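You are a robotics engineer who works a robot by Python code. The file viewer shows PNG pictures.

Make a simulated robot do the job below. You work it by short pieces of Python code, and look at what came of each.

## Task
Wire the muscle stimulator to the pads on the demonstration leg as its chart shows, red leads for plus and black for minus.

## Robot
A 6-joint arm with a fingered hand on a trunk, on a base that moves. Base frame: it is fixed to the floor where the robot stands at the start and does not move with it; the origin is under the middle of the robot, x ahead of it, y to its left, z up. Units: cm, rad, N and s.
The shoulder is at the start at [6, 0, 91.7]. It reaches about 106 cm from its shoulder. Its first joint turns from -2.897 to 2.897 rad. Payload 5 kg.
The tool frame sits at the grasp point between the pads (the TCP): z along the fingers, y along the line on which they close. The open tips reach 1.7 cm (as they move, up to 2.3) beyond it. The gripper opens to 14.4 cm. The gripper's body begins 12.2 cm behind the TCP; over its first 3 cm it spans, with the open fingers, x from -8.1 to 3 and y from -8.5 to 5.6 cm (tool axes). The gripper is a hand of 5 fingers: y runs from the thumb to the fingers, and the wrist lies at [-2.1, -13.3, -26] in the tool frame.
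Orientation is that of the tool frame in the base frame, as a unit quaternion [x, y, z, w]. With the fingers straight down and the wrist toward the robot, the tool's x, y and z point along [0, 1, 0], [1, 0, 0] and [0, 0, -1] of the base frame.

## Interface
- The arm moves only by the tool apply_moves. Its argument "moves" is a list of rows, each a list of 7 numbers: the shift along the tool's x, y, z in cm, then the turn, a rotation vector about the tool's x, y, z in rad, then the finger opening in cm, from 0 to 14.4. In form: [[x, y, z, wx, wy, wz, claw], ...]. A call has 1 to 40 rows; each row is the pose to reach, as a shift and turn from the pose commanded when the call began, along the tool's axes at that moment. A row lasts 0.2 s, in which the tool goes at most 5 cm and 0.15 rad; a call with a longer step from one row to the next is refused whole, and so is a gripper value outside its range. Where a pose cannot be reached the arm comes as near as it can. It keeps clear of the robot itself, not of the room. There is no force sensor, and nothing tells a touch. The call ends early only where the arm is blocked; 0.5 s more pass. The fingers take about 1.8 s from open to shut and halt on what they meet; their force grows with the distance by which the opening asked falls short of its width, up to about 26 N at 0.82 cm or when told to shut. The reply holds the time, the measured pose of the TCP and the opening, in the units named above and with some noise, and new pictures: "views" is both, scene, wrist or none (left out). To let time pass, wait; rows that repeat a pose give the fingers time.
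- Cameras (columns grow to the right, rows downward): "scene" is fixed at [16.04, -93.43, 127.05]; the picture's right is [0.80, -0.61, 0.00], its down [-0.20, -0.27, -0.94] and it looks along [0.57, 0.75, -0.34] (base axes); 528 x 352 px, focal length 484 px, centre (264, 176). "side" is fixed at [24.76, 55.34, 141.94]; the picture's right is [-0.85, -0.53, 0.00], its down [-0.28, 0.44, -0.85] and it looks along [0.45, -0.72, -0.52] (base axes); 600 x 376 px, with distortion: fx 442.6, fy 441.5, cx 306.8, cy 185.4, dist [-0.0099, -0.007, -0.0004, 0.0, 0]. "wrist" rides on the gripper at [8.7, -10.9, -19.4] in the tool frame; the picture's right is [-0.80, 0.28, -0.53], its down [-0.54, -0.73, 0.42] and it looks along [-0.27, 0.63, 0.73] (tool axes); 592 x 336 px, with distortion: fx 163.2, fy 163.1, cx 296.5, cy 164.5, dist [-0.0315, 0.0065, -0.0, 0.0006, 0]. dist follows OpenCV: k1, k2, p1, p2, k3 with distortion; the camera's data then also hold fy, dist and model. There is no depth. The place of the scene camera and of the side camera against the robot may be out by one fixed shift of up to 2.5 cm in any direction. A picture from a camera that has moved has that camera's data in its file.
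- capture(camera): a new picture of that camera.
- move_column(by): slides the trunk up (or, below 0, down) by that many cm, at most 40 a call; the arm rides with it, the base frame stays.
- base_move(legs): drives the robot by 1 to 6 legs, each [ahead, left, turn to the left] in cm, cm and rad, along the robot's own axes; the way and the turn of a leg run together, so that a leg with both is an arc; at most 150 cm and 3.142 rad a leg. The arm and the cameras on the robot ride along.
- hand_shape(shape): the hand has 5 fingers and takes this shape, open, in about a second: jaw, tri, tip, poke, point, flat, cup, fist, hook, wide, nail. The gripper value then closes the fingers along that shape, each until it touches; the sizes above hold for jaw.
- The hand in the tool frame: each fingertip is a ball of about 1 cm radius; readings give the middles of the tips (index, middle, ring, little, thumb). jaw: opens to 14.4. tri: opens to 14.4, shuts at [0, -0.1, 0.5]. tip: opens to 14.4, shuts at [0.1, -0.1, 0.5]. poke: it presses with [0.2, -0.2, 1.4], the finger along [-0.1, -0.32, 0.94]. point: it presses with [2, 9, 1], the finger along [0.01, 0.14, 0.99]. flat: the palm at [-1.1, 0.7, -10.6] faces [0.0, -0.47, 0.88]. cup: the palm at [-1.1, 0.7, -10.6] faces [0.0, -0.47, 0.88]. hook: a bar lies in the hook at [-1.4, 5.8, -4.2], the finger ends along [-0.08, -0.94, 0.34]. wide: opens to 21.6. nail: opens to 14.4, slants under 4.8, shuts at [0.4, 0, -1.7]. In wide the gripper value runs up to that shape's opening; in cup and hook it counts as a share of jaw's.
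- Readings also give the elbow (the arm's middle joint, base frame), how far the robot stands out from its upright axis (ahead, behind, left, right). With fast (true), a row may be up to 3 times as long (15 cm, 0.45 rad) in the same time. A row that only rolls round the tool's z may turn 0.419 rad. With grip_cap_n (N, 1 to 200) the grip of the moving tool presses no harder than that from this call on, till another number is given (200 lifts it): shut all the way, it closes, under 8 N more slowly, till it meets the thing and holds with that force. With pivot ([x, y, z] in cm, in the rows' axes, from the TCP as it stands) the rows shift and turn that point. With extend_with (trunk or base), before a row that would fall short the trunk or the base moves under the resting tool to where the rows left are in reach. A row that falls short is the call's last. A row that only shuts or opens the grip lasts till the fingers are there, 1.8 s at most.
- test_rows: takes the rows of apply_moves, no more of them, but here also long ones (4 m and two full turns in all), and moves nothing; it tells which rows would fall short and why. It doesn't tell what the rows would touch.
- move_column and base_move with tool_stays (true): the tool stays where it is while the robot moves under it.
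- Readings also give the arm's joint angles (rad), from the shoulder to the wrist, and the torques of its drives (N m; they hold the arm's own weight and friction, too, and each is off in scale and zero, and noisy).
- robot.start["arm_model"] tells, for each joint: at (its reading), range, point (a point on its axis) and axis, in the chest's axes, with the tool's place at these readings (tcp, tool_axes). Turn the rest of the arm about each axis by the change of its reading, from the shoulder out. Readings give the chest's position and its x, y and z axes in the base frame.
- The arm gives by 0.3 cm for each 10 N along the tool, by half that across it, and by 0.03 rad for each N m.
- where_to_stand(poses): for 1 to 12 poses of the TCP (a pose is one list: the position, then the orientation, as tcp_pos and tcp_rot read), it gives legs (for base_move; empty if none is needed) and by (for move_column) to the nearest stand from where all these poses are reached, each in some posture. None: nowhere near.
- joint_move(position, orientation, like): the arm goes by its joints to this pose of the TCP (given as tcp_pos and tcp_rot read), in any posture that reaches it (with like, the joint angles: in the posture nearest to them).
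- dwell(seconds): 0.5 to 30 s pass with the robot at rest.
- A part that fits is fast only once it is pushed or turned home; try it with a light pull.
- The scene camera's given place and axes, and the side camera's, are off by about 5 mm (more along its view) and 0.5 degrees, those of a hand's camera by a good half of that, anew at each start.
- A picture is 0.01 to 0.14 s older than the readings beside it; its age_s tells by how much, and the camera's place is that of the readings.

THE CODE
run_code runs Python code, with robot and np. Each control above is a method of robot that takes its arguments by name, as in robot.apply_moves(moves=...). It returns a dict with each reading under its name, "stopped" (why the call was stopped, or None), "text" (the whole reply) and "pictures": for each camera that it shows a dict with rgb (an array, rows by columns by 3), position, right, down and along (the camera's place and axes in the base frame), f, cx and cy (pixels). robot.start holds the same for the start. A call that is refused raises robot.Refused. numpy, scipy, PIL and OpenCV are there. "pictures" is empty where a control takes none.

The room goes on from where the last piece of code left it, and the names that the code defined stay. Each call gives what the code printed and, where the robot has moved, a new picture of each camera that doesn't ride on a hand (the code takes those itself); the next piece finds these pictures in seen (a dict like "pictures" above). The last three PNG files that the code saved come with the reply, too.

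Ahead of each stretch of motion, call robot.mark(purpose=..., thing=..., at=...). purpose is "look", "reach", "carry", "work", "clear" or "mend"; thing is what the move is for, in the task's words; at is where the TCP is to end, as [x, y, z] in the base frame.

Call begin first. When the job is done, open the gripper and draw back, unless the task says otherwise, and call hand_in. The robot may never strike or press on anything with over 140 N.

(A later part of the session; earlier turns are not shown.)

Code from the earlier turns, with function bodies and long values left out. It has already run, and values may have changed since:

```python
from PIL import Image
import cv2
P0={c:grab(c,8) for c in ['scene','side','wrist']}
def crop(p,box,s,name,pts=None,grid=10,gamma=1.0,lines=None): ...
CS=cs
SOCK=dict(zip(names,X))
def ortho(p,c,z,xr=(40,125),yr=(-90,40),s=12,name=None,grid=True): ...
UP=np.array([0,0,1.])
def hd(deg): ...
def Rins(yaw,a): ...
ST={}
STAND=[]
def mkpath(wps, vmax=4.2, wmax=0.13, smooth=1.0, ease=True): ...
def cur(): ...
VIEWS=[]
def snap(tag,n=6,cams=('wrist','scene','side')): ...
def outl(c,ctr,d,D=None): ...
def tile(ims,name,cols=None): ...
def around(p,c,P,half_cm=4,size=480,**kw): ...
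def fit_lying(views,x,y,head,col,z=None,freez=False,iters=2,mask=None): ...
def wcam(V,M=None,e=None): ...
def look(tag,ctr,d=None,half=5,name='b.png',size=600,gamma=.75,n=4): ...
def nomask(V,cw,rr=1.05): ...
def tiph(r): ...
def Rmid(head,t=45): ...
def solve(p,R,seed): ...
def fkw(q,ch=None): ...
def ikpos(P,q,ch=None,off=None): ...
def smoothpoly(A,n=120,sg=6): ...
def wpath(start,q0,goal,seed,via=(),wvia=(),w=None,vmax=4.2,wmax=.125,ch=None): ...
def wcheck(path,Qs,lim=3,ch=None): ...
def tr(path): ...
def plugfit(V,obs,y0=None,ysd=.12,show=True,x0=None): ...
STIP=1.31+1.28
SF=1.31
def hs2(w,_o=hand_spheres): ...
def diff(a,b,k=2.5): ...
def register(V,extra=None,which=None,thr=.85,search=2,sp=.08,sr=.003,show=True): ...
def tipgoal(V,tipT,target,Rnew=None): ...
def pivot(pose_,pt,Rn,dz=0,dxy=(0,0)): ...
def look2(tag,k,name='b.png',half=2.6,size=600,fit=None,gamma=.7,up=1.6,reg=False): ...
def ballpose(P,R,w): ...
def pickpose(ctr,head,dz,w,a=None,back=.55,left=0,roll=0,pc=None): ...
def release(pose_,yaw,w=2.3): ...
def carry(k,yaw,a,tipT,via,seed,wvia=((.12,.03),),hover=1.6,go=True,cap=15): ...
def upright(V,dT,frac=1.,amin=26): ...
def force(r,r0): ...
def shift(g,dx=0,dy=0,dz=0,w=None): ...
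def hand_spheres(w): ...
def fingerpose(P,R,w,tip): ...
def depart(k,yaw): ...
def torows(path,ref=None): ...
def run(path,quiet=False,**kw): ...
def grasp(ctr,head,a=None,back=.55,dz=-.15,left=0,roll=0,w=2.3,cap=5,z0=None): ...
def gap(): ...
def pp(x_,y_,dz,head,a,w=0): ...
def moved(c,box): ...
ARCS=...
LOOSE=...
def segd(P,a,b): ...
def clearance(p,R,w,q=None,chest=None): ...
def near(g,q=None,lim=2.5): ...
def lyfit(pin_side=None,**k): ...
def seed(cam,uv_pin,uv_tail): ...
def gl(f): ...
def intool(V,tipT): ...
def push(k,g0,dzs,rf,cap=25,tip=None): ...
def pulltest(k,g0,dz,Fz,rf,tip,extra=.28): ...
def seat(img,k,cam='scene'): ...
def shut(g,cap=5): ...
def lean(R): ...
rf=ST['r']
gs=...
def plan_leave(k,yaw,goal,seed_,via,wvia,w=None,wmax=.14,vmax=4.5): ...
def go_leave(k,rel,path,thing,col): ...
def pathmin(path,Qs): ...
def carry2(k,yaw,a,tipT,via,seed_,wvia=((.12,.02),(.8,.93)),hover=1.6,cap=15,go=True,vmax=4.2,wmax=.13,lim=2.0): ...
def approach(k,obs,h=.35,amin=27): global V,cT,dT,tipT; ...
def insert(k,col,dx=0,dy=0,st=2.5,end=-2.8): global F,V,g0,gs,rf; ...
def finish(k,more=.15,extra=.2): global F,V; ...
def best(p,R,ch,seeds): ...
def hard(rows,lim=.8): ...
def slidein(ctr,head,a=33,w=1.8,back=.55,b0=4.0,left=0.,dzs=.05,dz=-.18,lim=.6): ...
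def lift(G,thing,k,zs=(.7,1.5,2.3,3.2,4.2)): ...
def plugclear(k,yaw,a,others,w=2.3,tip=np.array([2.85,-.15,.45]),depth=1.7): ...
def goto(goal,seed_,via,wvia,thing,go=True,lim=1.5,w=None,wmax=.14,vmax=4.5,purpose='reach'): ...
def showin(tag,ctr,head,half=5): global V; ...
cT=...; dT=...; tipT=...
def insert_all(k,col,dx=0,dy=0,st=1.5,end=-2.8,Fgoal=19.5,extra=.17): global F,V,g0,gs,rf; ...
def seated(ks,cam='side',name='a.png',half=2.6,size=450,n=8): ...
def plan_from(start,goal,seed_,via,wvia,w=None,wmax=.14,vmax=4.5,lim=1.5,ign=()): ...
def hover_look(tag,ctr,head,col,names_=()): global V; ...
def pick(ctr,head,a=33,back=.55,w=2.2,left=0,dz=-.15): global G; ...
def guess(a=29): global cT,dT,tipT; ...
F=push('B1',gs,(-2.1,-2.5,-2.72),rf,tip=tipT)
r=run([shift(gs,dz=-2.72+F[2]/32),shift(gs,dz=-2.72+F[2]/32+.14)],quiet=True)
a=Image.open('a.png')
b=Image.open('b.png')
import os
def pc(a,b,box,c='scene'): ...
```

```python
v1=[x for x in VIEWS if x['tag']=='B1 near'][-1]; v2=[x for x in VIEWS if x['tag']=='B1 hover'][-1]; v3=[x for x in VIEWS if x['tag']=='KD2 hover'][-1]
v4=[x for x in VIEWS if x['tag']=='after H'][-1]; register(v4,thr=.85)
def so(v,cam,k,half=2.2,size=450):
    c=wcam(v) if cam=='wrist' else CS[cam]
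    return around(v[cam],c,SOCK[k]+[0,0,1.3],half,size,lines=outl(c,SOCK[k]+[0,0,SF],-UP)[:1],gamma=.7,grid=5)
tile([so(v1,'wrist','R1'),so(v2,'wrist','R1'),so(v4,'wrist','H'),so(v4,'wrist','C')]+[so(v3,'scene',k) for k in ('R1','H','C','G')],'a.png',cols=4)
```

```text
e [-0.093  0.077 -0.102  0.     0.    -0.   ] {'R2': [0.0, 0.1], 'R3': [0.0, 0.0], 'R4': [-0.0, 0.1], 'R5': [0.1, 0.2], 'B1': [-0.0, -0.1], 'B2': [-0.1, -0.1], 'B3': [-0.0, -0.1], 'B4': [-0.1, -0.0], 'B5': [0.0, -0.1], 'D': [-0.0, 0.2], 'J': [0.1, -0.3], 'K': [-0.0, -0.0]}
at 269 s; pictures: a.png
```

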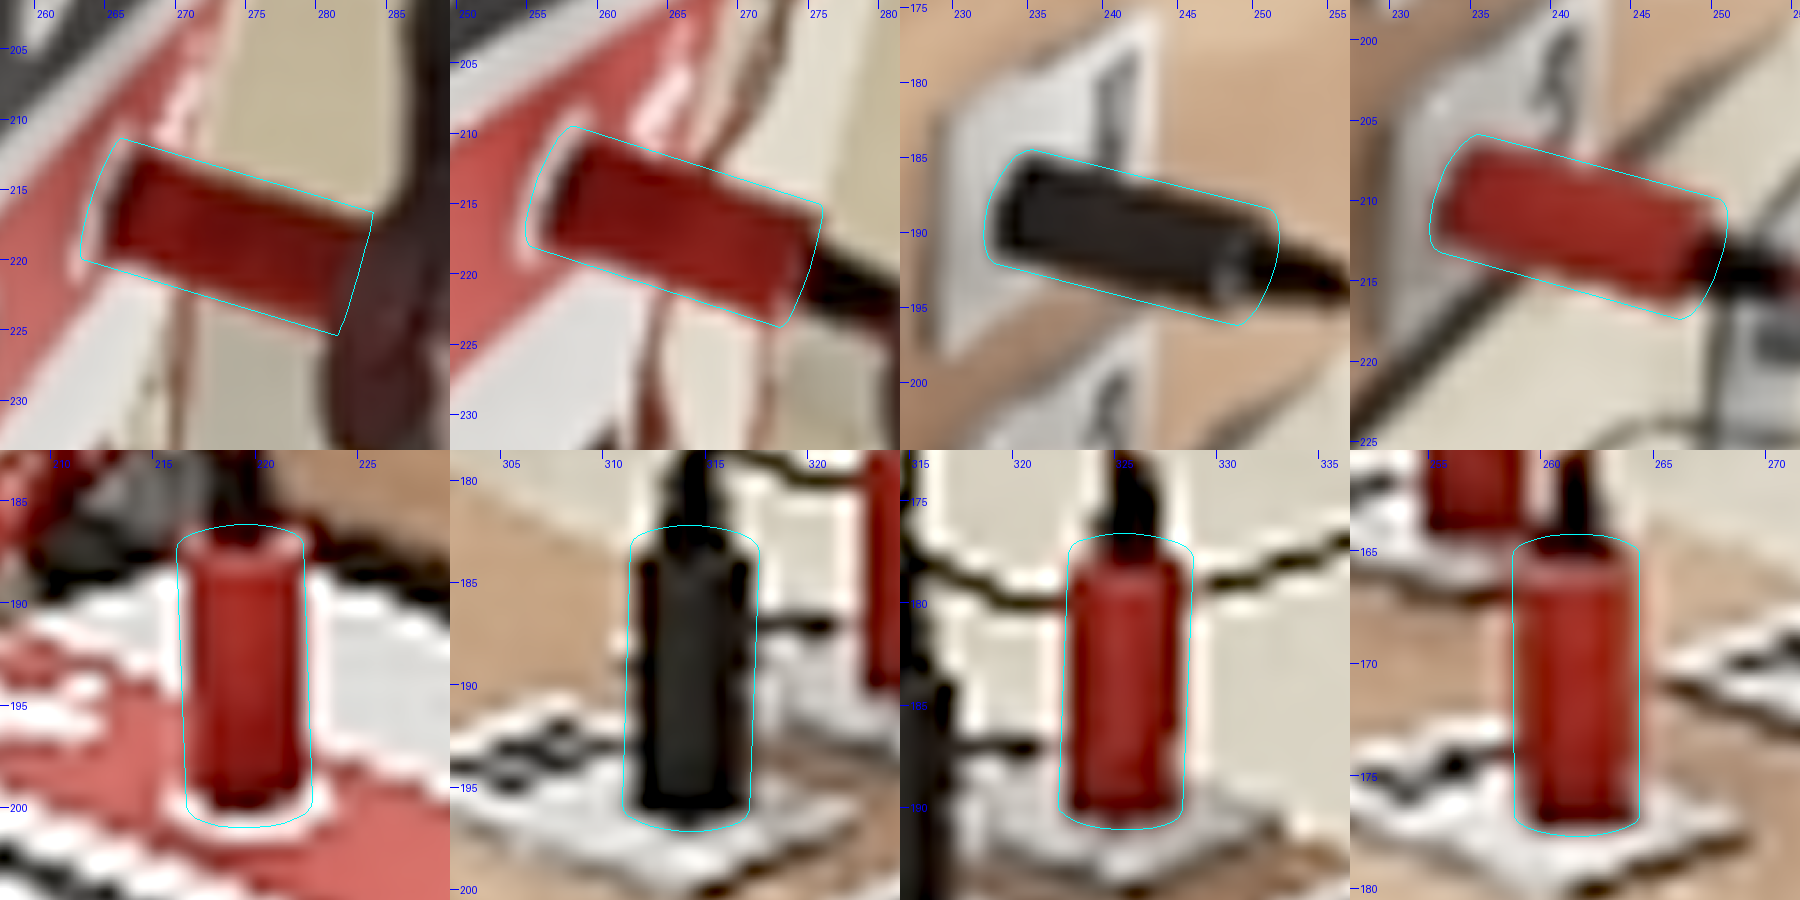

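```python
STAND.append('B1')
def dense(w):
    S,rad=hand_spheres(w); idx=[(0,1),(1,2),(2,3),(3,4),(6,7),(7,8),(8,9),(9,10),(18,20),(20,19),(15,17),(17,16)]
    A=[a_ for a_,b_ in idx]; B=[b_ for a_,b_ in idx]
    return np.vstack([S]+[S[A]*t+S[B]*(1-t) for t in (.33,.66)]),np.concatenate([rad]+[rad[A]*t+rad[B]*(1-t) for t in (.33,.66)])
def pclear(g,ks):
    S,rr=dense(g[2]); P=S@g[1].T+g[0]
    return {o:round(float((np.minimum(segd(P,SOCK[o]+[0,0,.5],SOCK[o]+[0,0,2.1])-.58,segd(P,SOCK[o]+[0,0,2.1],SOCK[o]+[0,0,3.3])-.3)-rr).min()),2) for o in ks}
BALL=np.array([.38,-.15,-1.6])
def regrip_pose(k,yaw,a,h,w=2.3,fwd=0.):
    Ri=Rins(yaw,a); return (SOCK[k]+[0,0,h]+fwd*hd(yaw)-Ri@BALL,Ri,w)
for yaw in (25,35,45,55):
    for a in (31,38):
        g=regrip_pose('R1',yaw,a,2.35,fwd=-.3); print(yaw,a,pclear(g,['B1','R1']),pclear(shift(g,dz=-.7,w=.4),['B1']),best(g[0],g[1],ST['chest'],[ST['q']]))
```

```text
25 31 {'B1': 1.32, 'R1': 0.54} {'B1': 0.79} [[-0.01, 0.2, 0.0, 2.69, -0.93, -1.25, -0.62]]
25 38 {'B1': 1.69, 'R1': 0.54} {'B1': 1.19} [[-0.04, 0.14, 0.0, 2.65, -1.08, -1.11, -0.43]]
35 31 {'B1': 1.28, 'R1': 0.54} {'B1': 0.71} [[0.06, 0.26, 0.0, 2.58, -1.16, -1.31, -0.53]]
35 38 {'B1': 1.32, 'R1': 0.54} {'B1': 0.77} [[0.02, 0.2, 0.0, 2.55, -1.29, -1.21, -0.35]]
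45 31 {'B1': 0.76, 'R1': 0.54} {'B1': 0.18} [[0.09, 0.32, 0.0, 2.47, -1.35, -1.4, -0.45]]
45 38 {'B1': 0.8, 'R1': 0.54} {'B1': 0.24} [[0.05, 0.27, 0.0, 2.44, -1.45, -1.32, -0.28]]
55 31 {'B1': 0.2, 'R1': 0.54} {'B1': -0.4} [[0.09, 0.39, 0.0, 2.34, -1.49, -1.5, -0.37]]
55 38 {'B1': 0.28, 'R1': 0.54} {'B1': -0.29} [[0.05, 0.34, 0.0, 2.32, -1.58, -1.43, -0.22]]
at 269 s; pictures: none, as the robot has not moved
```

```python
N=ST['neutral']
wps=[(N[0],N[1],2.3),shift(N,dz=.9,w=2.3),regrip_pose('B1',48,33,3.4,fwd=-.3),regrip_pose('R1',40,35,3.4,fwd=-.9),regrip_pose('R1',40,35,2.35,fwd=-.3)]
path=mkpath(wps,vmax=1.3)
for g in path: print(pclear(g,['B1','R1']),end=' ')
ok=min(min(pclear(g,['B1','R1']).values()) for g in path)>.05
path=[N,(N[0],N[1],2.3),(N[0],N[1],2.3)]+path
if tr(path) and ok:
    robot.mark(purpose='mend',thing='red plug in R1: press it home again',at=path[-1][0].tolist())
    r=run(path); print(gap(),tiph(r)-SOCK['R1'][2])
    V=look2('R1 regrip','R1',up=1.5,half=3,reg=True)
```

```text
{'B1': 0.66, 'R1': 1.47} {'B1': 0.66, 'R1': 1.5} {'B1': 0.85, 'R1': 1.67} {'B1': 0.47, 'R1': 1.35} {'B1': 0.32, 'R1': 0.95} {'B1': 0.78, 'R1': 0.87} {'B1': 1.0, 'R1': 0.6} {'B1': 1.04, 'R1': 0.54} every row is in reach
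t 272.9 tcp [62.53, -16.51, 91.3] err [ 0.   -0.11  0.04] open 2.38 q [0.05, 0.26, 0.0, 2.51, -1.32, -1.3, -0.4] tau2 -18.2 tips [0.42, 2.33, -1.48] [0.29, -2.32, -1.72]
4.65 [2.282 2.543]
e [-0.202  0.003  0.013 -0.001 -0.    -0.002] {'R3': [0.1, -0.5], 'R4': [-0.0, 0.2], 'B2': [-0.1, 0.2], 'B3': [0.0, -0.1]}
at 273 s; pictures: scene, side, b.png
```

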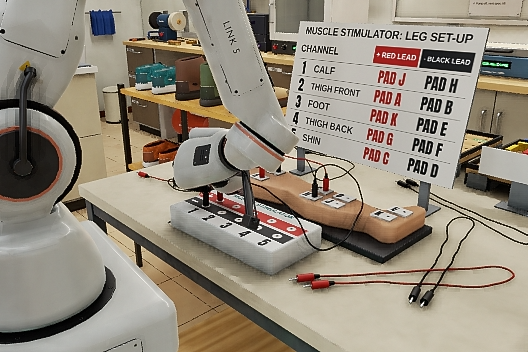

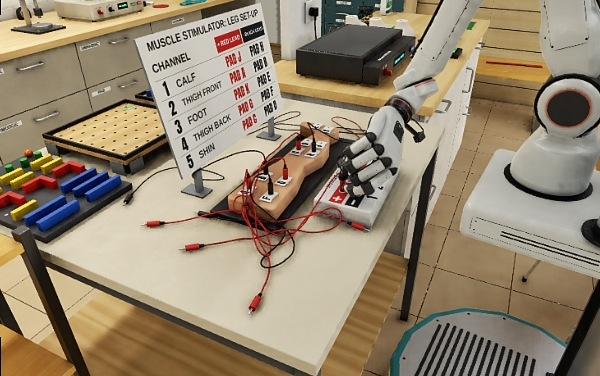

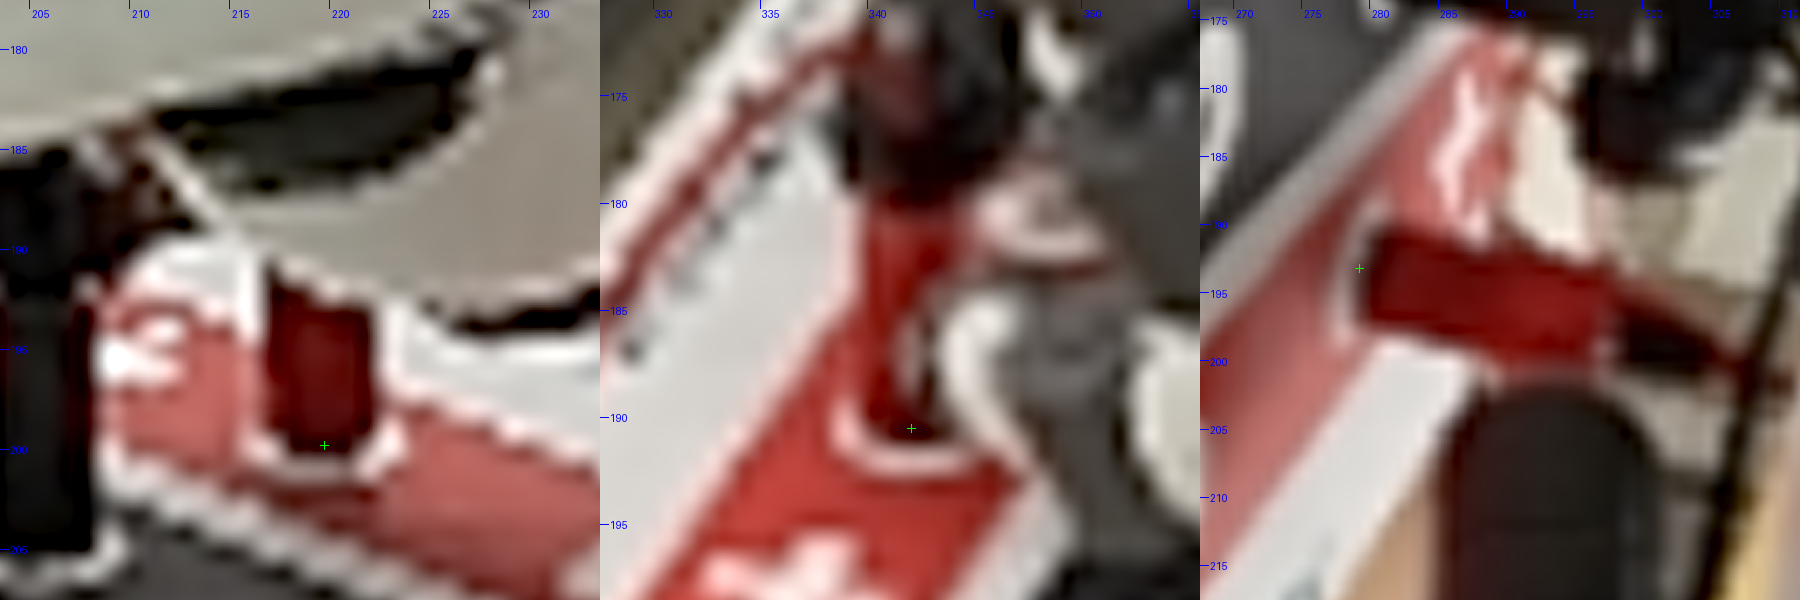

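```python
rf=ST['r']; gs=shift(cur(),dz=-.25,dy=.05); r=run([gs],quiet=True)
gs=shift(gs,w=0); r=run([gs],quiet=True,grip_cap_n=25); print('gap',gap(),force(r,rf).round(1))
tipT=ST['R'].T@(SOCK['R1']+[0,0,-1.2]-ST['p'])
dz=-.7; F=push('R1',gs,(-.35,dz),rf,tip=tipT)
if F[2]<17:
    dz-=min(.4,(19.5-F[2])/25); F=push('R1',gs,(dz,),rf,tip=tipT)
V=look2('R1 in2','R1',up=1.0,half=2.2,name='a.png')
n=dz+F[2]/32
r=run([shift(gs,dz=n),shift(gs,dz=n+.14)],quiet=True); print(force(r,rf).round(1))
ST['neutral']=shift(gs,dz=n)
V=look2('R1 pull2','R1',up=1.0,half=2.2)
a=Image.open('a.png'); b=Image.open('b.png'); tile([a.resize((1200,400)),b.resize((1200,400))],'b.png',cols=1); os.remove('a.png')
```

```text
gap 2.66 [-1.  -0.8 -1.9]
dz -0.70 F [-0.3  0.6 14.8] tip-sock [ 0.02 -0.1  -1.42] tiph-sock [1.73 2.23] gap 2.61
dz -0.89 F [-0.6 -0.4 19.7] tip-sock [-0.13 -0.05 -1.53] tiph-sock [1.62 2.19] gap 2.54
[-0.4 -0.7  1. ]
at 277 s; pictures: scene, side, b.png
```

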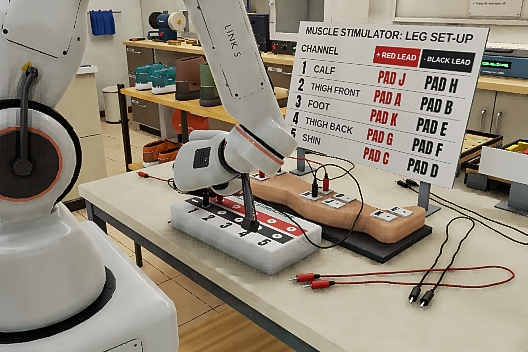

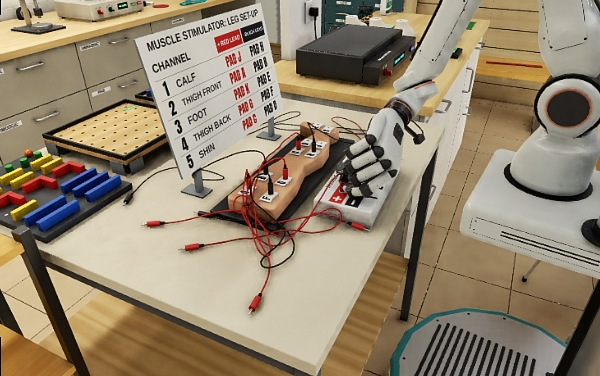

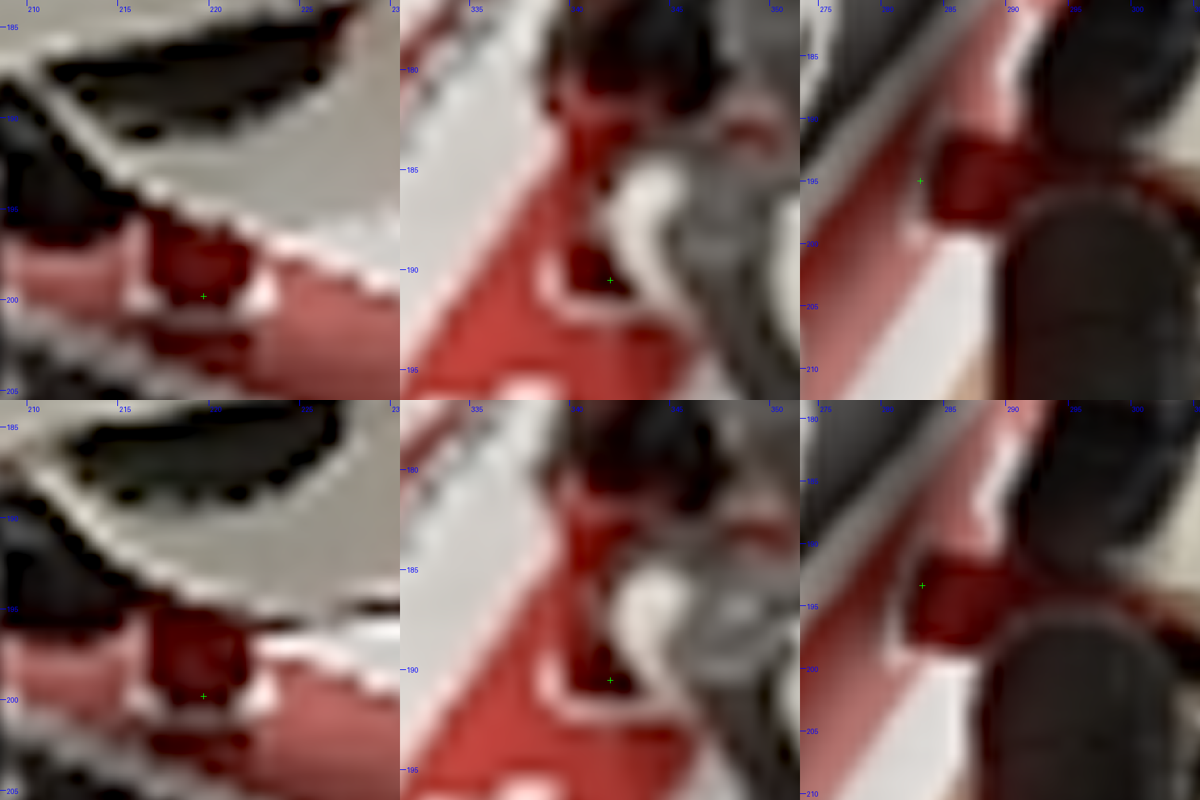

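```python
N=ST['neutral']
ARCS['B1']=[(58.1,-17.85,93),(59,-19,95.5),(62,-24,95),(66,-33,92),(69,-42,87)]
ARCS['H']=[(76.04,-28.7,94),(77,-30,97),(78,-35,97.5),(78,-41,94),(74,-45,88)]
wps=[(N[0],N[1],2.4),regrip_pose('R1',40,35,3.4,w=2.4,fwd=-.8),regrip_pose('B1',44,35,3.6,w=2.4,fwd=-.3),regrip_pose('B1',50,35,4.6,w=2.4,fwd=-2.6)]
out=mkpath(wps,vmax=1.5,ease=False)
print([min(pclear(g,['B1','R1']).values()) for g in out])
rel=[N,(N[0],N[1],2.4),(N[0],N[1],2.4)]+out
ctr=np.array([70.8,-58.35,85.5]); head=197
goal=pickpose(ctr,head,2.4,1.8,a=31,back=3.9,left=.55)
path=plan_from(rel[-1],goal,[0.39,1.2,0,0.76,-1.9,-2.55,2.08],[(.15,(56.5,-22,100)),(.55,(64,-43,103)),(.88,(73,-57.5,94))],((.12,.02),(.85,.97)),lim=1.0,ign=('arcB1',))
if path and tr(rel+path):
    robot.mark(purpose='clear',thing='red plug in R1',at=rel[-1][0].tolist()); r=run(rel+path[:2],quiet=True); print(gap())
    V=snap('left B1',4)
    tile([crop(V['scene'],(160,100,380,270),4,None,gamma=.85,grid=20),crop(V['side'],(290,100,430,230),5.2,None,gamma=.85,grid=20)],'a.png')
```

```text
[0.53, 0.75, 0.61, 0.45, 0.94, 1.57, 2.24, 2.38]
rows 18 margin [ 2.36  0.84 -0.    1.    0.27  0.88] q6 [-1.46 -2.59] qend [ 0.39  1.22  0.    0.74 -1.86 -2.59  2.12]
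  near: {'table': (2.54, 0, 17), 'toe': (3.46, 16, 17), 'plugB1': (3.02, 0, 0), 'arcB1': (1.17, 6, 0), 'KE1': (2.25, 0, 17), 'KE2': (2.65, 0, 17)}
would fall short: row 13 (row 13: joint 3 at its end (1 is at the shoulder); short by 0.9 cm and 0.017 rad; another posture of the arm reaches the last pose; with extend_with the robot looks for a place from which the rows are in reach)
at 277 s; pictures: scene, side
```

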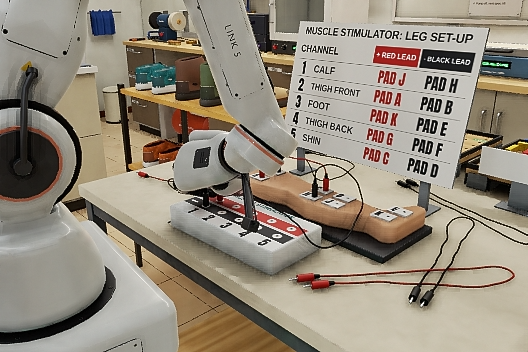

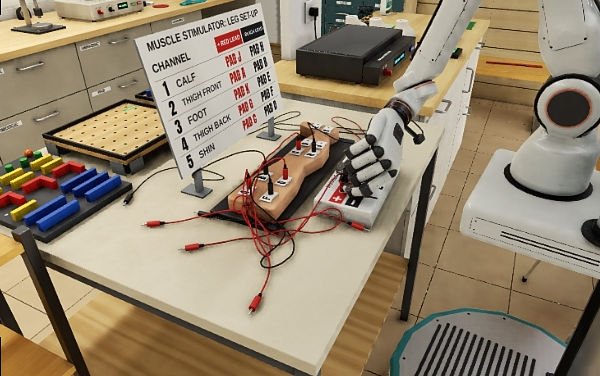

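```python
wps=[(N[0],N[1],2.4),regrip_pose('R1',42,35,3.4,w=2.4,fwd=-.8),regrip_pose('B1',53,35,3.6,w=2.4,fwd=-.3),regrip_pose('B1',63,35,4.8,w=2.4,fwd=-2.6)]
out=mkpath(wps,vmax=1.5,ease=False)
print([min(pclear(g,['B1','R1']).values()) for g in out])
rel=[N,(N[0],N[1],2.4),(N[0],N[1],2.4)]+out
path=plan_from(rel[-1],goal,[0.39,1.2,0,0.76,-1.9,-2.55,2.08],[(.15,(57,-22.5,100)),(.55,(64,-43,103)),(.88,(73,-57.5,94))],((.12,.04),(.85,.97)),lim=1.0,ign=('arcB1',))
if path and tr(rel+path):
    robot.mark(purpose='clear',thing='red plug in R1',at=rel[-1][0].tolist()); r=run(rel+path[:3],quiet=True); print(gap())
    V=snap('left B1',4)
    tile([crop(V['scene'],(160,100,380,270),4,None,gamma=.85,grid=20),crop(V['side'],(290,100,430,230),5.2,None,gamma=.85,grid=20)],'a.png')
```

```text
[0.53, 0.77, 0.44, 0.32, 0.91, 1.56, 2.3, 2.46]
rows 18 margin [2.43 0.84 0.18 1.   0.27 0.88] q6 [-1.6  -2.59] qend [ 0.39  1.22  0.    0.74 -1.86 -2.59  2.12]
  near: {'table': (2.54, 0, 17), 'toe': (3.46, 16, 16), 'plugB1': (3.32, 0, 0), 'arcB1': (0.65, 6, 0), 'KE1': (2.25, 0, 17), 'KE2': (2.65, 0, 17)}
every row is in reach
4.49
at 281 s; pictures: scene, side, a.png
```

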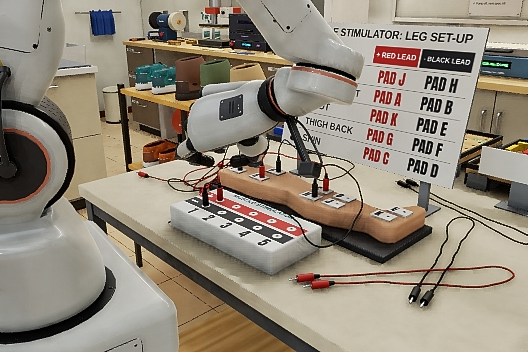

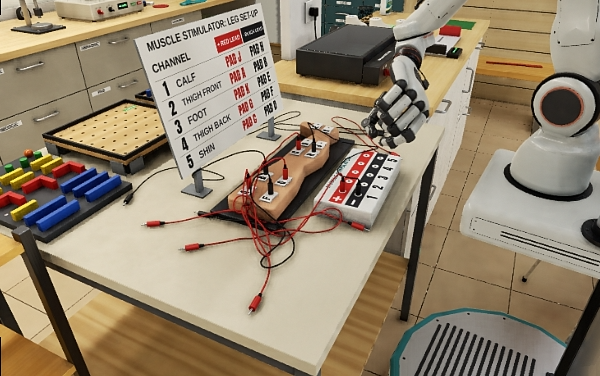

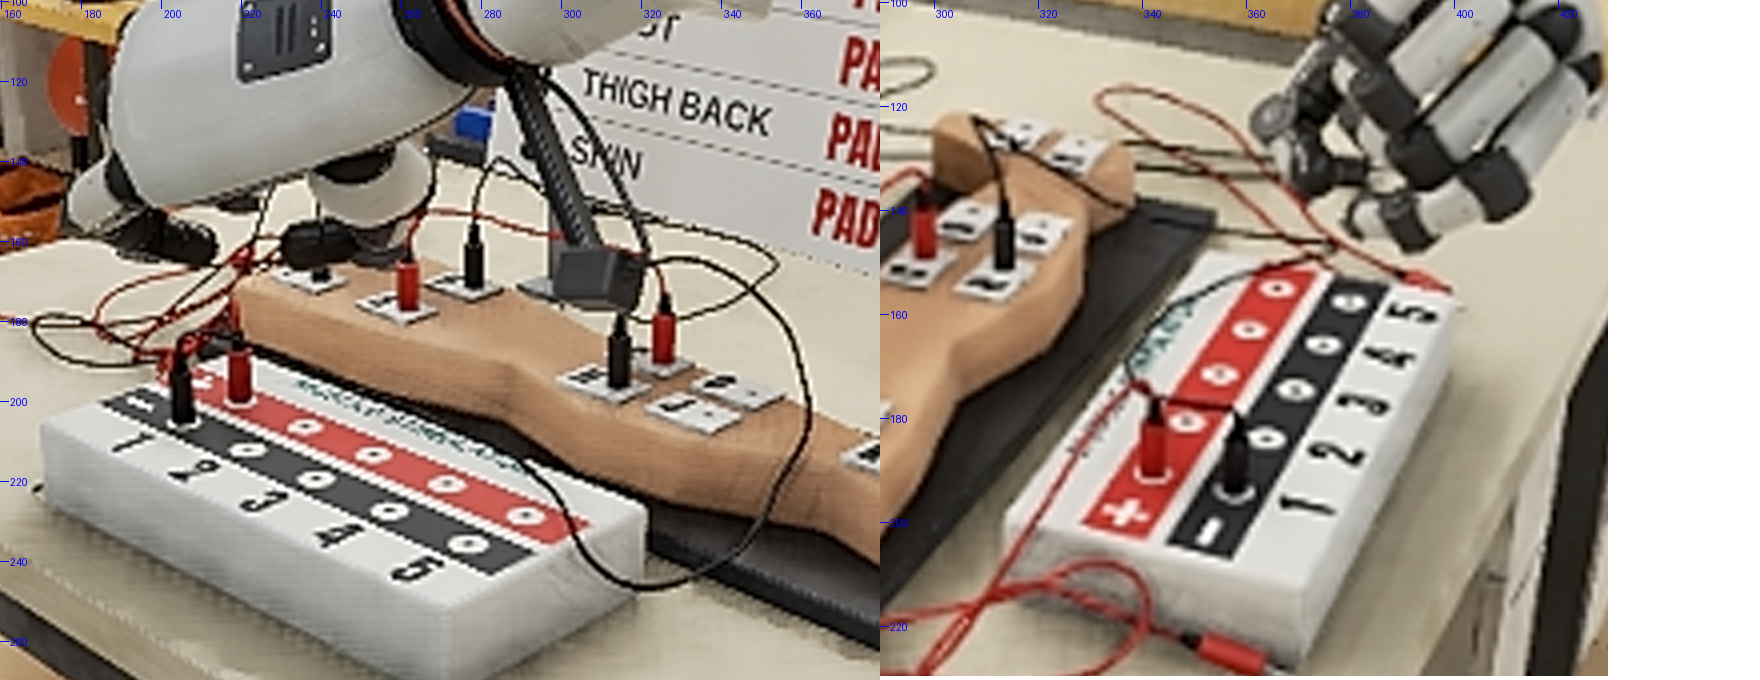

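```python
ARCS['B1']=[(58.1,-17.85,93),(60,-18,94.3),(64,-19,93),(67,-26,91),(66.5,-35,90.5),(64,-44,90),(70,-47,91)]
ARCS['H']=[(76.04,-28.7,94),(77,-30,97),(78,-35,97.5),(77,-42,95),(70,-47,91)]
robot.mark(purpose='reach',thing='black plug',at=goal[0].tolist())
r=run(path[3:],grip_cap_n=12)
V=look('KE hover',ctr,hd(head),half=6); cw=wcam(V)
for nm in ('KE1','KE2'):
    c,h=LOOSE[nm]; print(nm,fit_lying([(V['wrist'],cw)],c[0],c[1],h,'k',iters=3,mask=nomask(V,cw)))
ortho(V['wrist'],cw,85.4,(64,80),(-66,-50),45,name='a.png')
```

```text
t 285.0 tcp [74.09, -58.06, 87.27] err [-0.07 -0.22  0.2 ] open 1.93 q [0.39, 1.21, 0.0, 0.76, -1.88, -2.58, 2.11] tau2 -39.6 tips [0.42, 2.01, -1.46] [0.23, -2.17, -1.69]
KE1 (array([ 70.462, -57.111,  85.509]), np.float64(212.04104155529527), np.float64(0.3215497903884656))
KE2 (array([ 70.933, -58.502,  85.509]), np.float64(194.59500369693447), np.float64(0.36572121130649543))
at 285 s; pictures: scene, side, b.png, a.png
```

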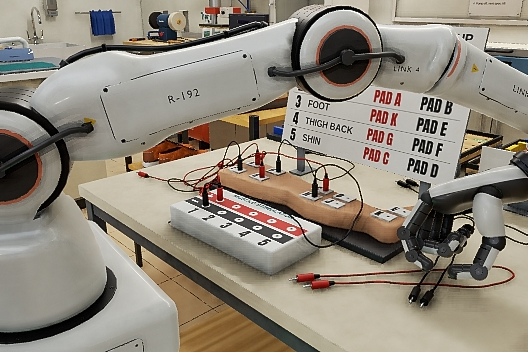

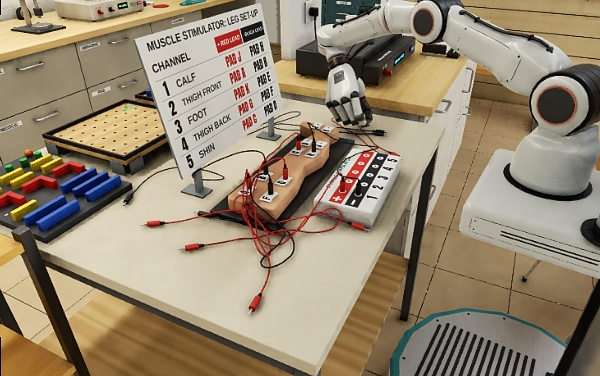

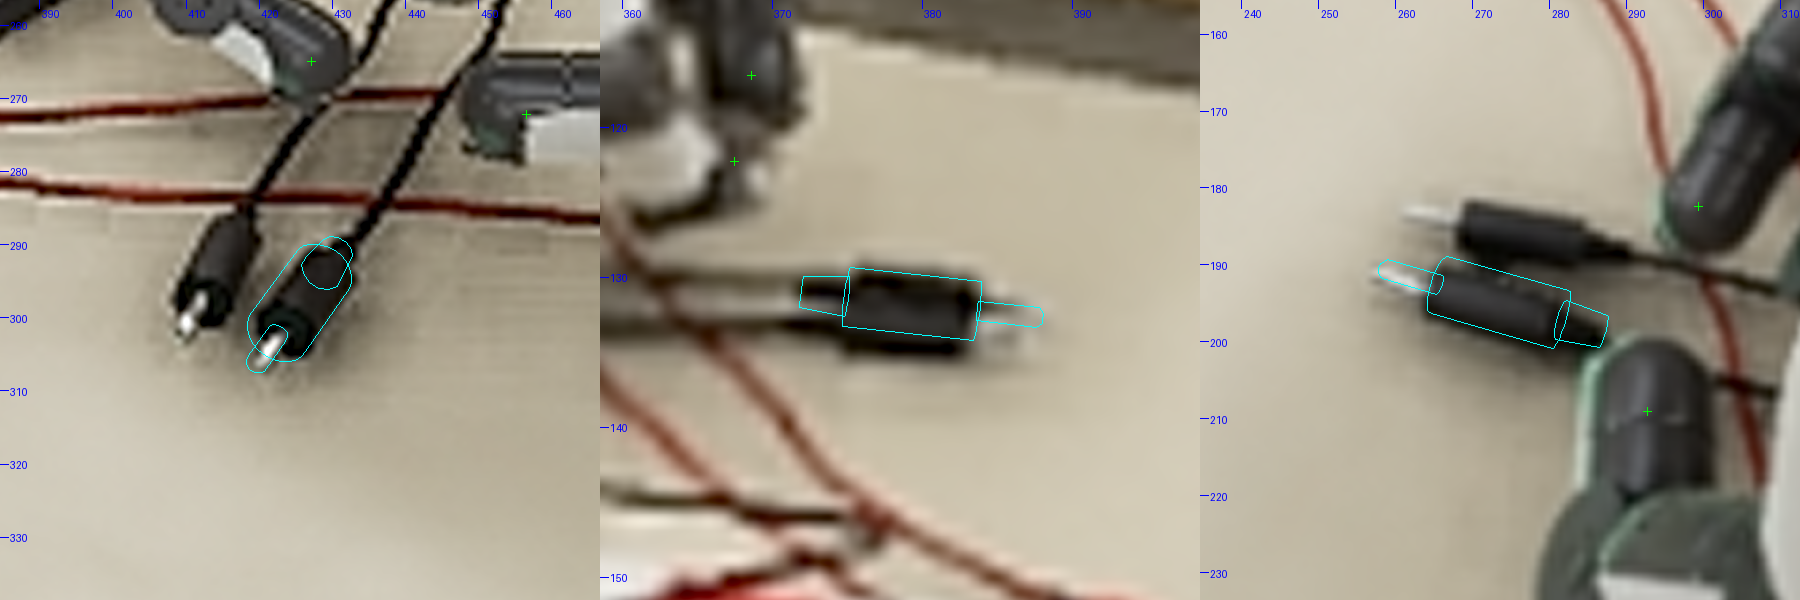

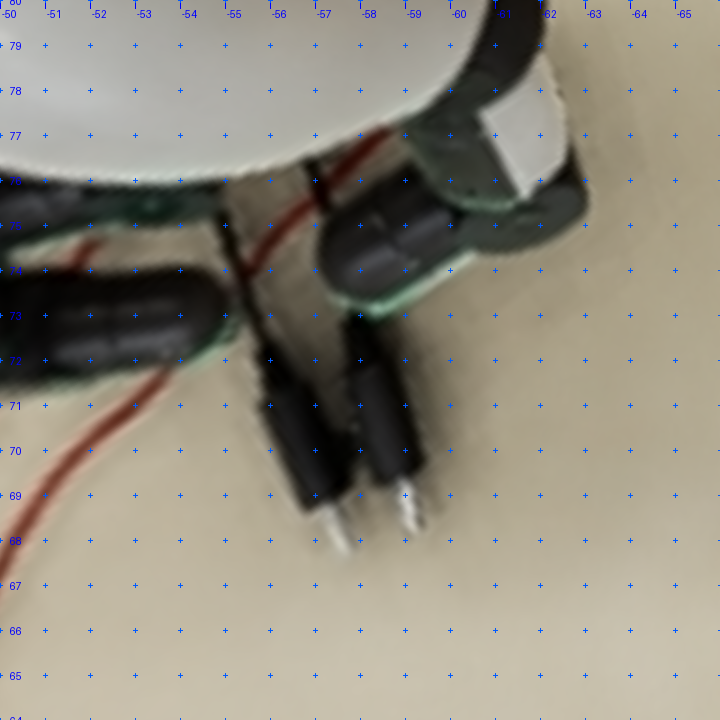

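```python
ctr=np.array([70.85,-58.42,85.5]); head=197
def slidein2(ctr,head,a=31,w=1.8,back=.6,b0=3.1,left0=.5,left1=0.,dzs=.2,dz=-.18,lim=.6):
    rf=ST['r']; off=(ST['p']-ST['cp'])*.5; off[2]=0
    P=lambda b,z,l:shift(pickpose(ctr,head,z,w,a=a,back=b,left=l),-off[0],-off[1])
    z0=ST['cp'][2]-P(b0,0,0)[0][2]; n=max(1,int(round((b0-back)/1.1)))
    rows=[P(b0+z*.25,z,left0) for z in (3.2,1.6) if z<z0-.4]+[P(b0,.7,left0),P(b0-.2,dzs+.05,left0)]+[P(b,dzs,left0) for b in np.linspace(b0-.2,back+.2,n+1)[1:]]+[P(back,dzs-.1,(left0+left1)/2),P(back,dz+.1,left1),P(back,dz,left1)]
    if not hard(rows,lim): return None
    r=run(rows,quiet=True); print('in',tiph(r),'F',force(r,rf).round(1),r['fingertips'][0],r['fingertips'][4]); ST['rf']=rf
    return rows[-1]
g=slidein2(ctr,head,left0=.4,left1=.1)
if g is not None: showin('KE2 in',ctr,head)
```

```text
in [86.214 86.201] F [ 4.1 -1.4  2.2] [0.38, 1.92, -1.62] [0.23, -2.17, -1.69]
at 287 s; pictures: scene, side, b.png
```

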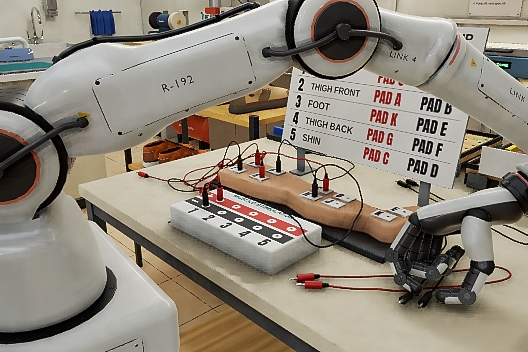

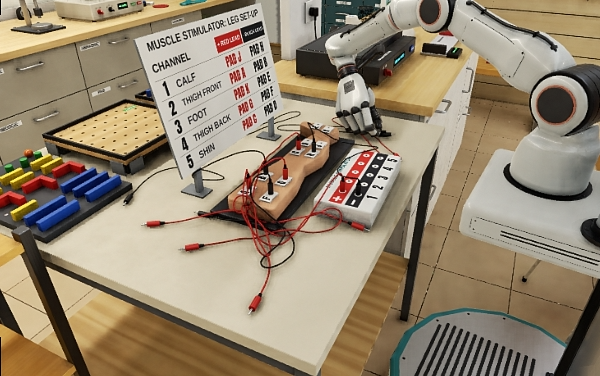

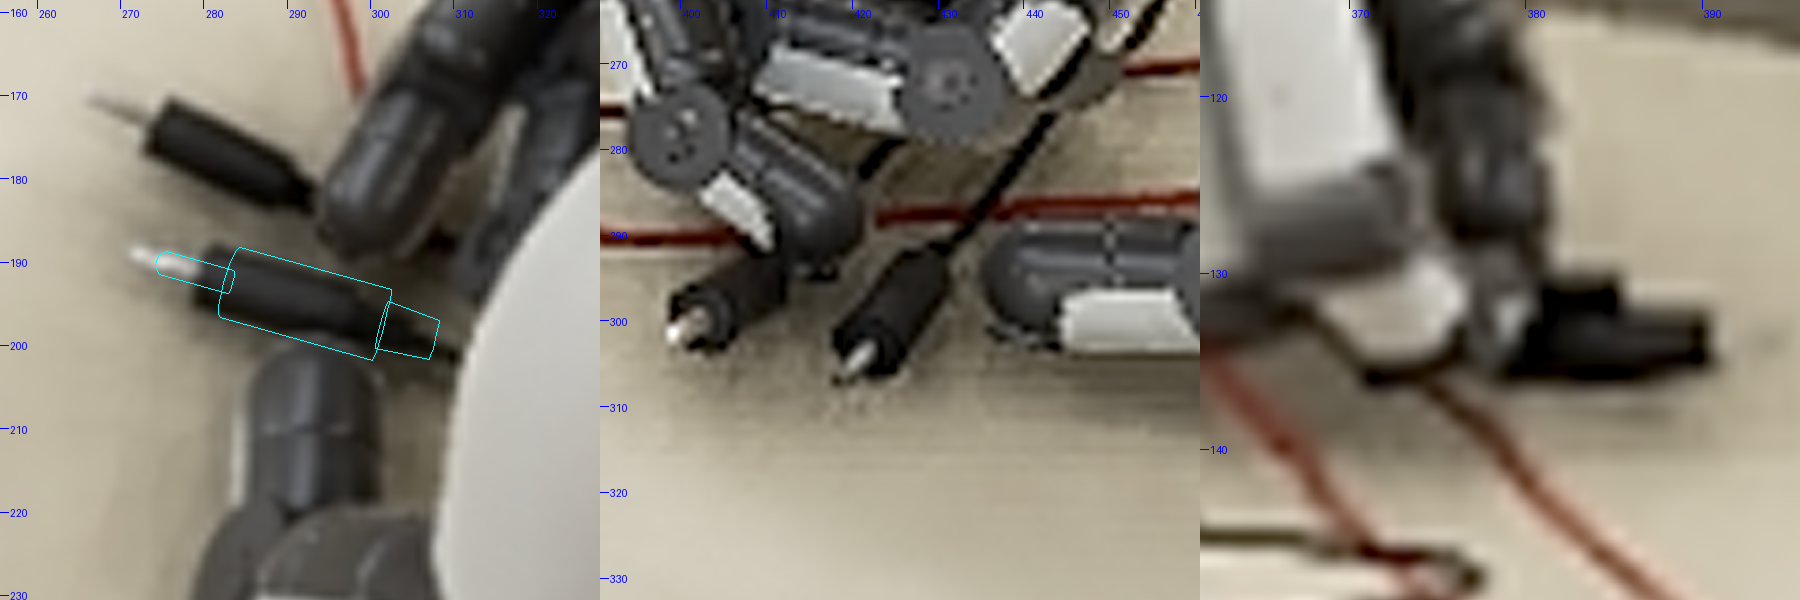

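```python
d=hd(197); g=shift(g,.3*d[0],.3*d[1]); r=run([g],quiet=True)
G=shut(g)
if 2.45<gap()<3.0:
    lift(G,'black plug to pad D','D')
V=look('KE2 lifted',ctr+[0,0,4.1],hd(head),half=6)
```

```text
shut [86.169 86.286] F [ 3.4 -0.3  3.2] gap 2.58 [ 0.46  1.2  -1.58] [ 0.34 -1.38 -1.78] 0.41
t 290.9 tcp [70.49, -58.46, 88.78] err [-0.18 -0.04  0.09] open 0.31 q [0.42, 1.05, 0.0, 1.01, -2.05, -2.39, 1.92] tau2 -38.1 tips [0.53, 1.14, -1.47] [0.33, -1.41, -1.74]
gap 2.55
at 291 s; pictures: scene, side, b.png
```

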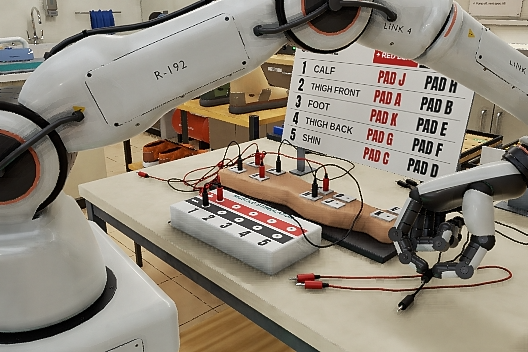

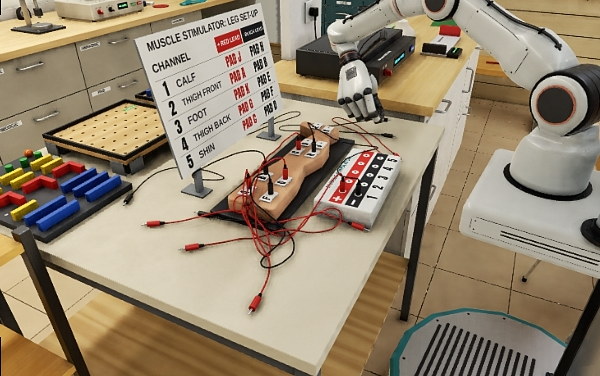

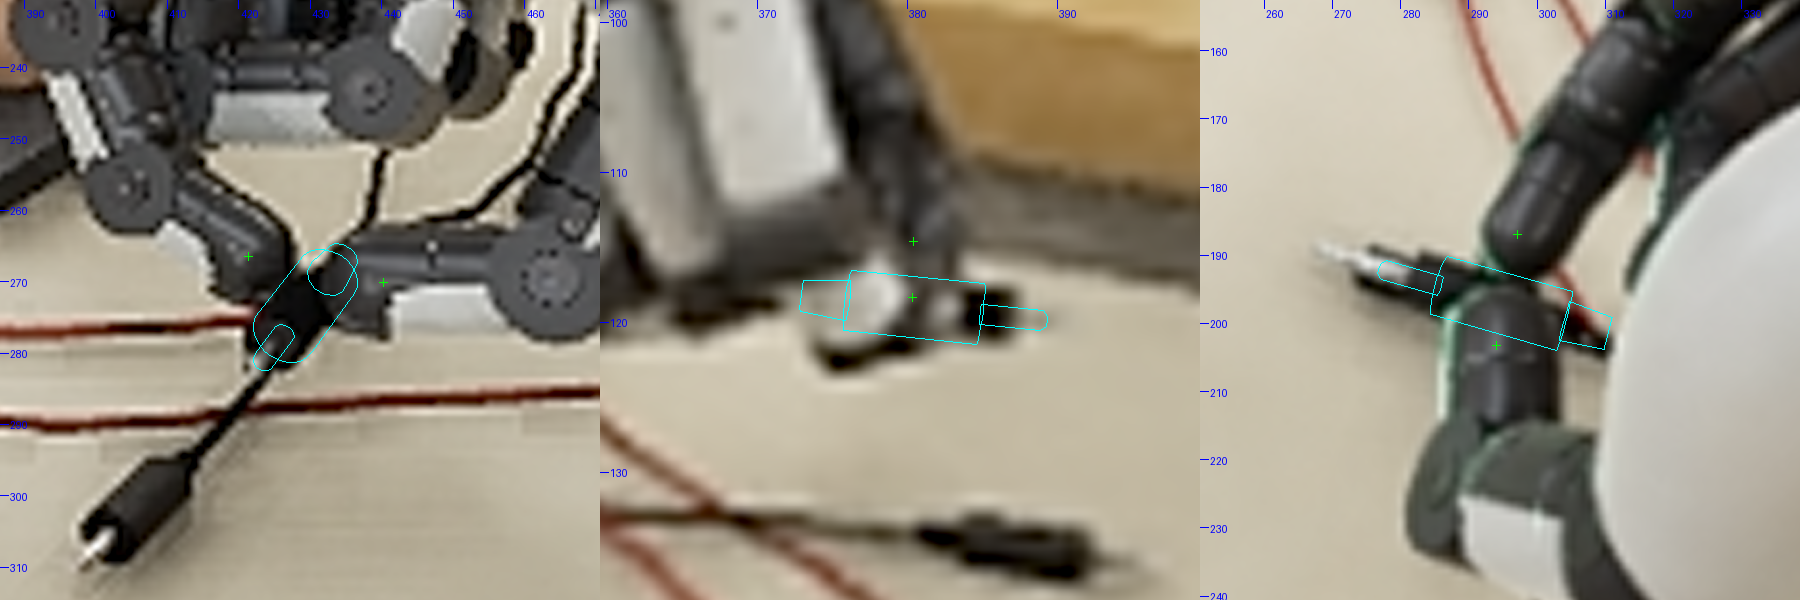

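```python
LOOSE.pop('KE2'); LOOSE['KE1']=([68.5,-57,85.5],188); guess(27)
ARCS_H=ARCS.pop('H')
r=carry2('D',56,30,tipT,[(.12,(71,-57,95)),(.45,(77,-46,103)),(.75,(82,-35,103)),(.92,(81.3,-33,97.5))],[0.36,0.72,0,1.65,-1.55,-1.85,0.05],wvia=((.1,.02),(.8,.96)))
if r: print(gap()); V=look2('D hover','D',fit=(cT,dT),up=1.9,half=3,reg=True)
```

```text
rows 17 margin [2.45 1.05 0.97 0.83 0.47 1.09] q6 [-2.4  -1.93] qend [ 0.34  0.74  0.    1.59 -1.55 -1.93  0.1 ]
  near: {'leg': (3.78, 0, 16), 'plugC': (3.82, 0, 16), 'plugH': (3.18, 1, 16)}
at depth {'leg': (0.6, 0), 'toe': (2.1, 8), 'plugH': (2.0, 1)}
every row is in reach
t 294.8 tcp [80.9, -32.16, 94.86] err [-0.19  0.02  0.15] open 0.27 q [0.34, 0.73, 0.0, 1.6, -1.55, -1.93, 0.09] tau2 -32.2 tips [0.55, 1.19, -1.53] [0.33, -1.41, -1.74]
2.5999999999999996
e [-0.027  0.122 -0.097  0.002 -0.002 -0.001] {'R2': [0.1, 0.2], 'R3': [-0.2, 0.1], 'R4': [-0.0, 0.1], 'R5': [-0.1, 0.1], 'B3': [0.0, -0.2], 'B4': [0.1, -0.1], 'B5': [0.0, -0.0], 'E': [0.3, -0.1], 'K': [-0.3, 0.0]}
tip - socket by last fit [-0.192  0.141  1.647]
at 295 s; pictures: scene, side, b.png
```

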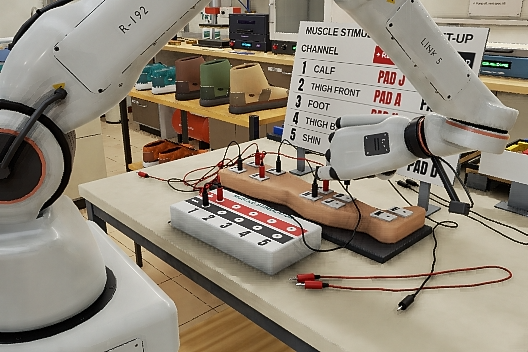

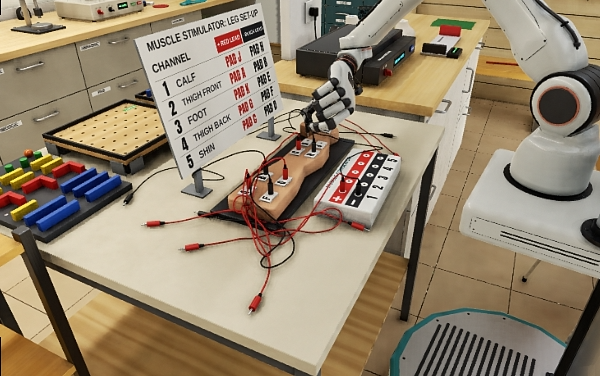

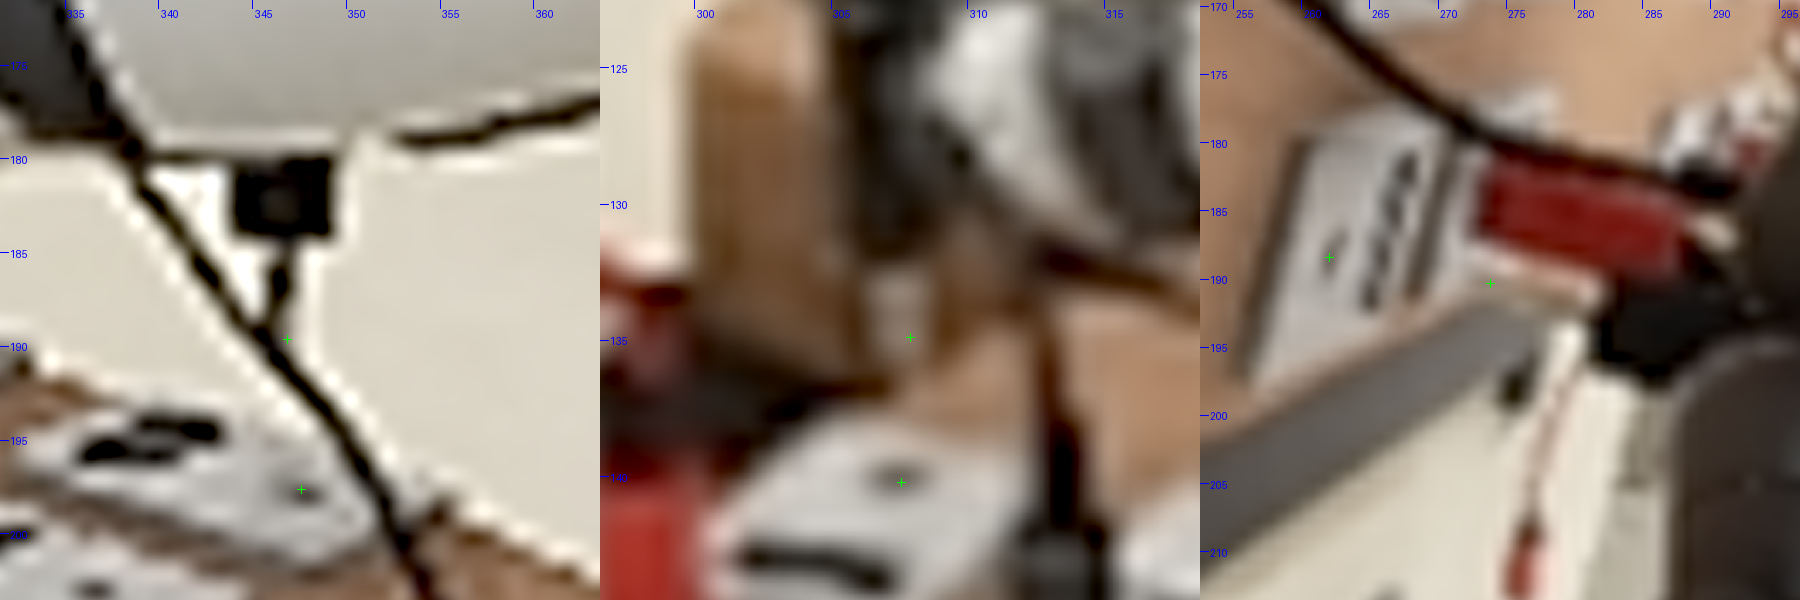

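```python
approach('D',[('wrist',STIP,(272.7,190.4),1.),('wrist',SF,(281.7,192.9),.6),('scene',STIP,(346.3,190.3),.8),('scene',SF,(346.6,183.7),.4),('side',STIP,(307.5,135.6),.6),('side',SF,(307.1,131.1),.6)])
```

```text
centre [ 0.636 -0.094 -0.599] a 26.7 side 0.1 tip tool [ 2.95  -0.092  0.564] res [ 0.1  0.   0.2 -0.1 -0.1  0.3  0.1 -0.2  0.   0.1 -0.   0.   0.3  0.2] 
  world tip [ 80.419 -32.912  91.924] dir [-0.027 -0.049 -0.998]
hand lean 27.0, roll 0.3
{'leg': (0.9, 0), 'toe': (1.9, 8), 'plugH': (2.5, 1)}
t 295.8 tcp [80.98, -32.6, 93.68] err [-0.19  0.01  0.06] open 0.27 q [0.36, 0.78, 0.0, 1.59, -1.52, -1.96, 0.04] tau2 -33.2 tips [0.49, 1.21, -1.48] [0.33, -1.41, -1.74]
e [ 0.015  0.079 -0.021  0.004 -0.     0.001] {'R2': [0.1, 0.2], 'R3': [0.0, -0.4], 'R4': [-0.1, 0.1], 'B4': [0.1, -0.3], 'B5': [-0.1, 0.2], 'E': [0.2, -0.0], 'K': [-0.2, 0.0]}
tip - socket by last fit [ 0.024 -0.058  0.341]
at 296 s; pictures: scene, side, b.png
```

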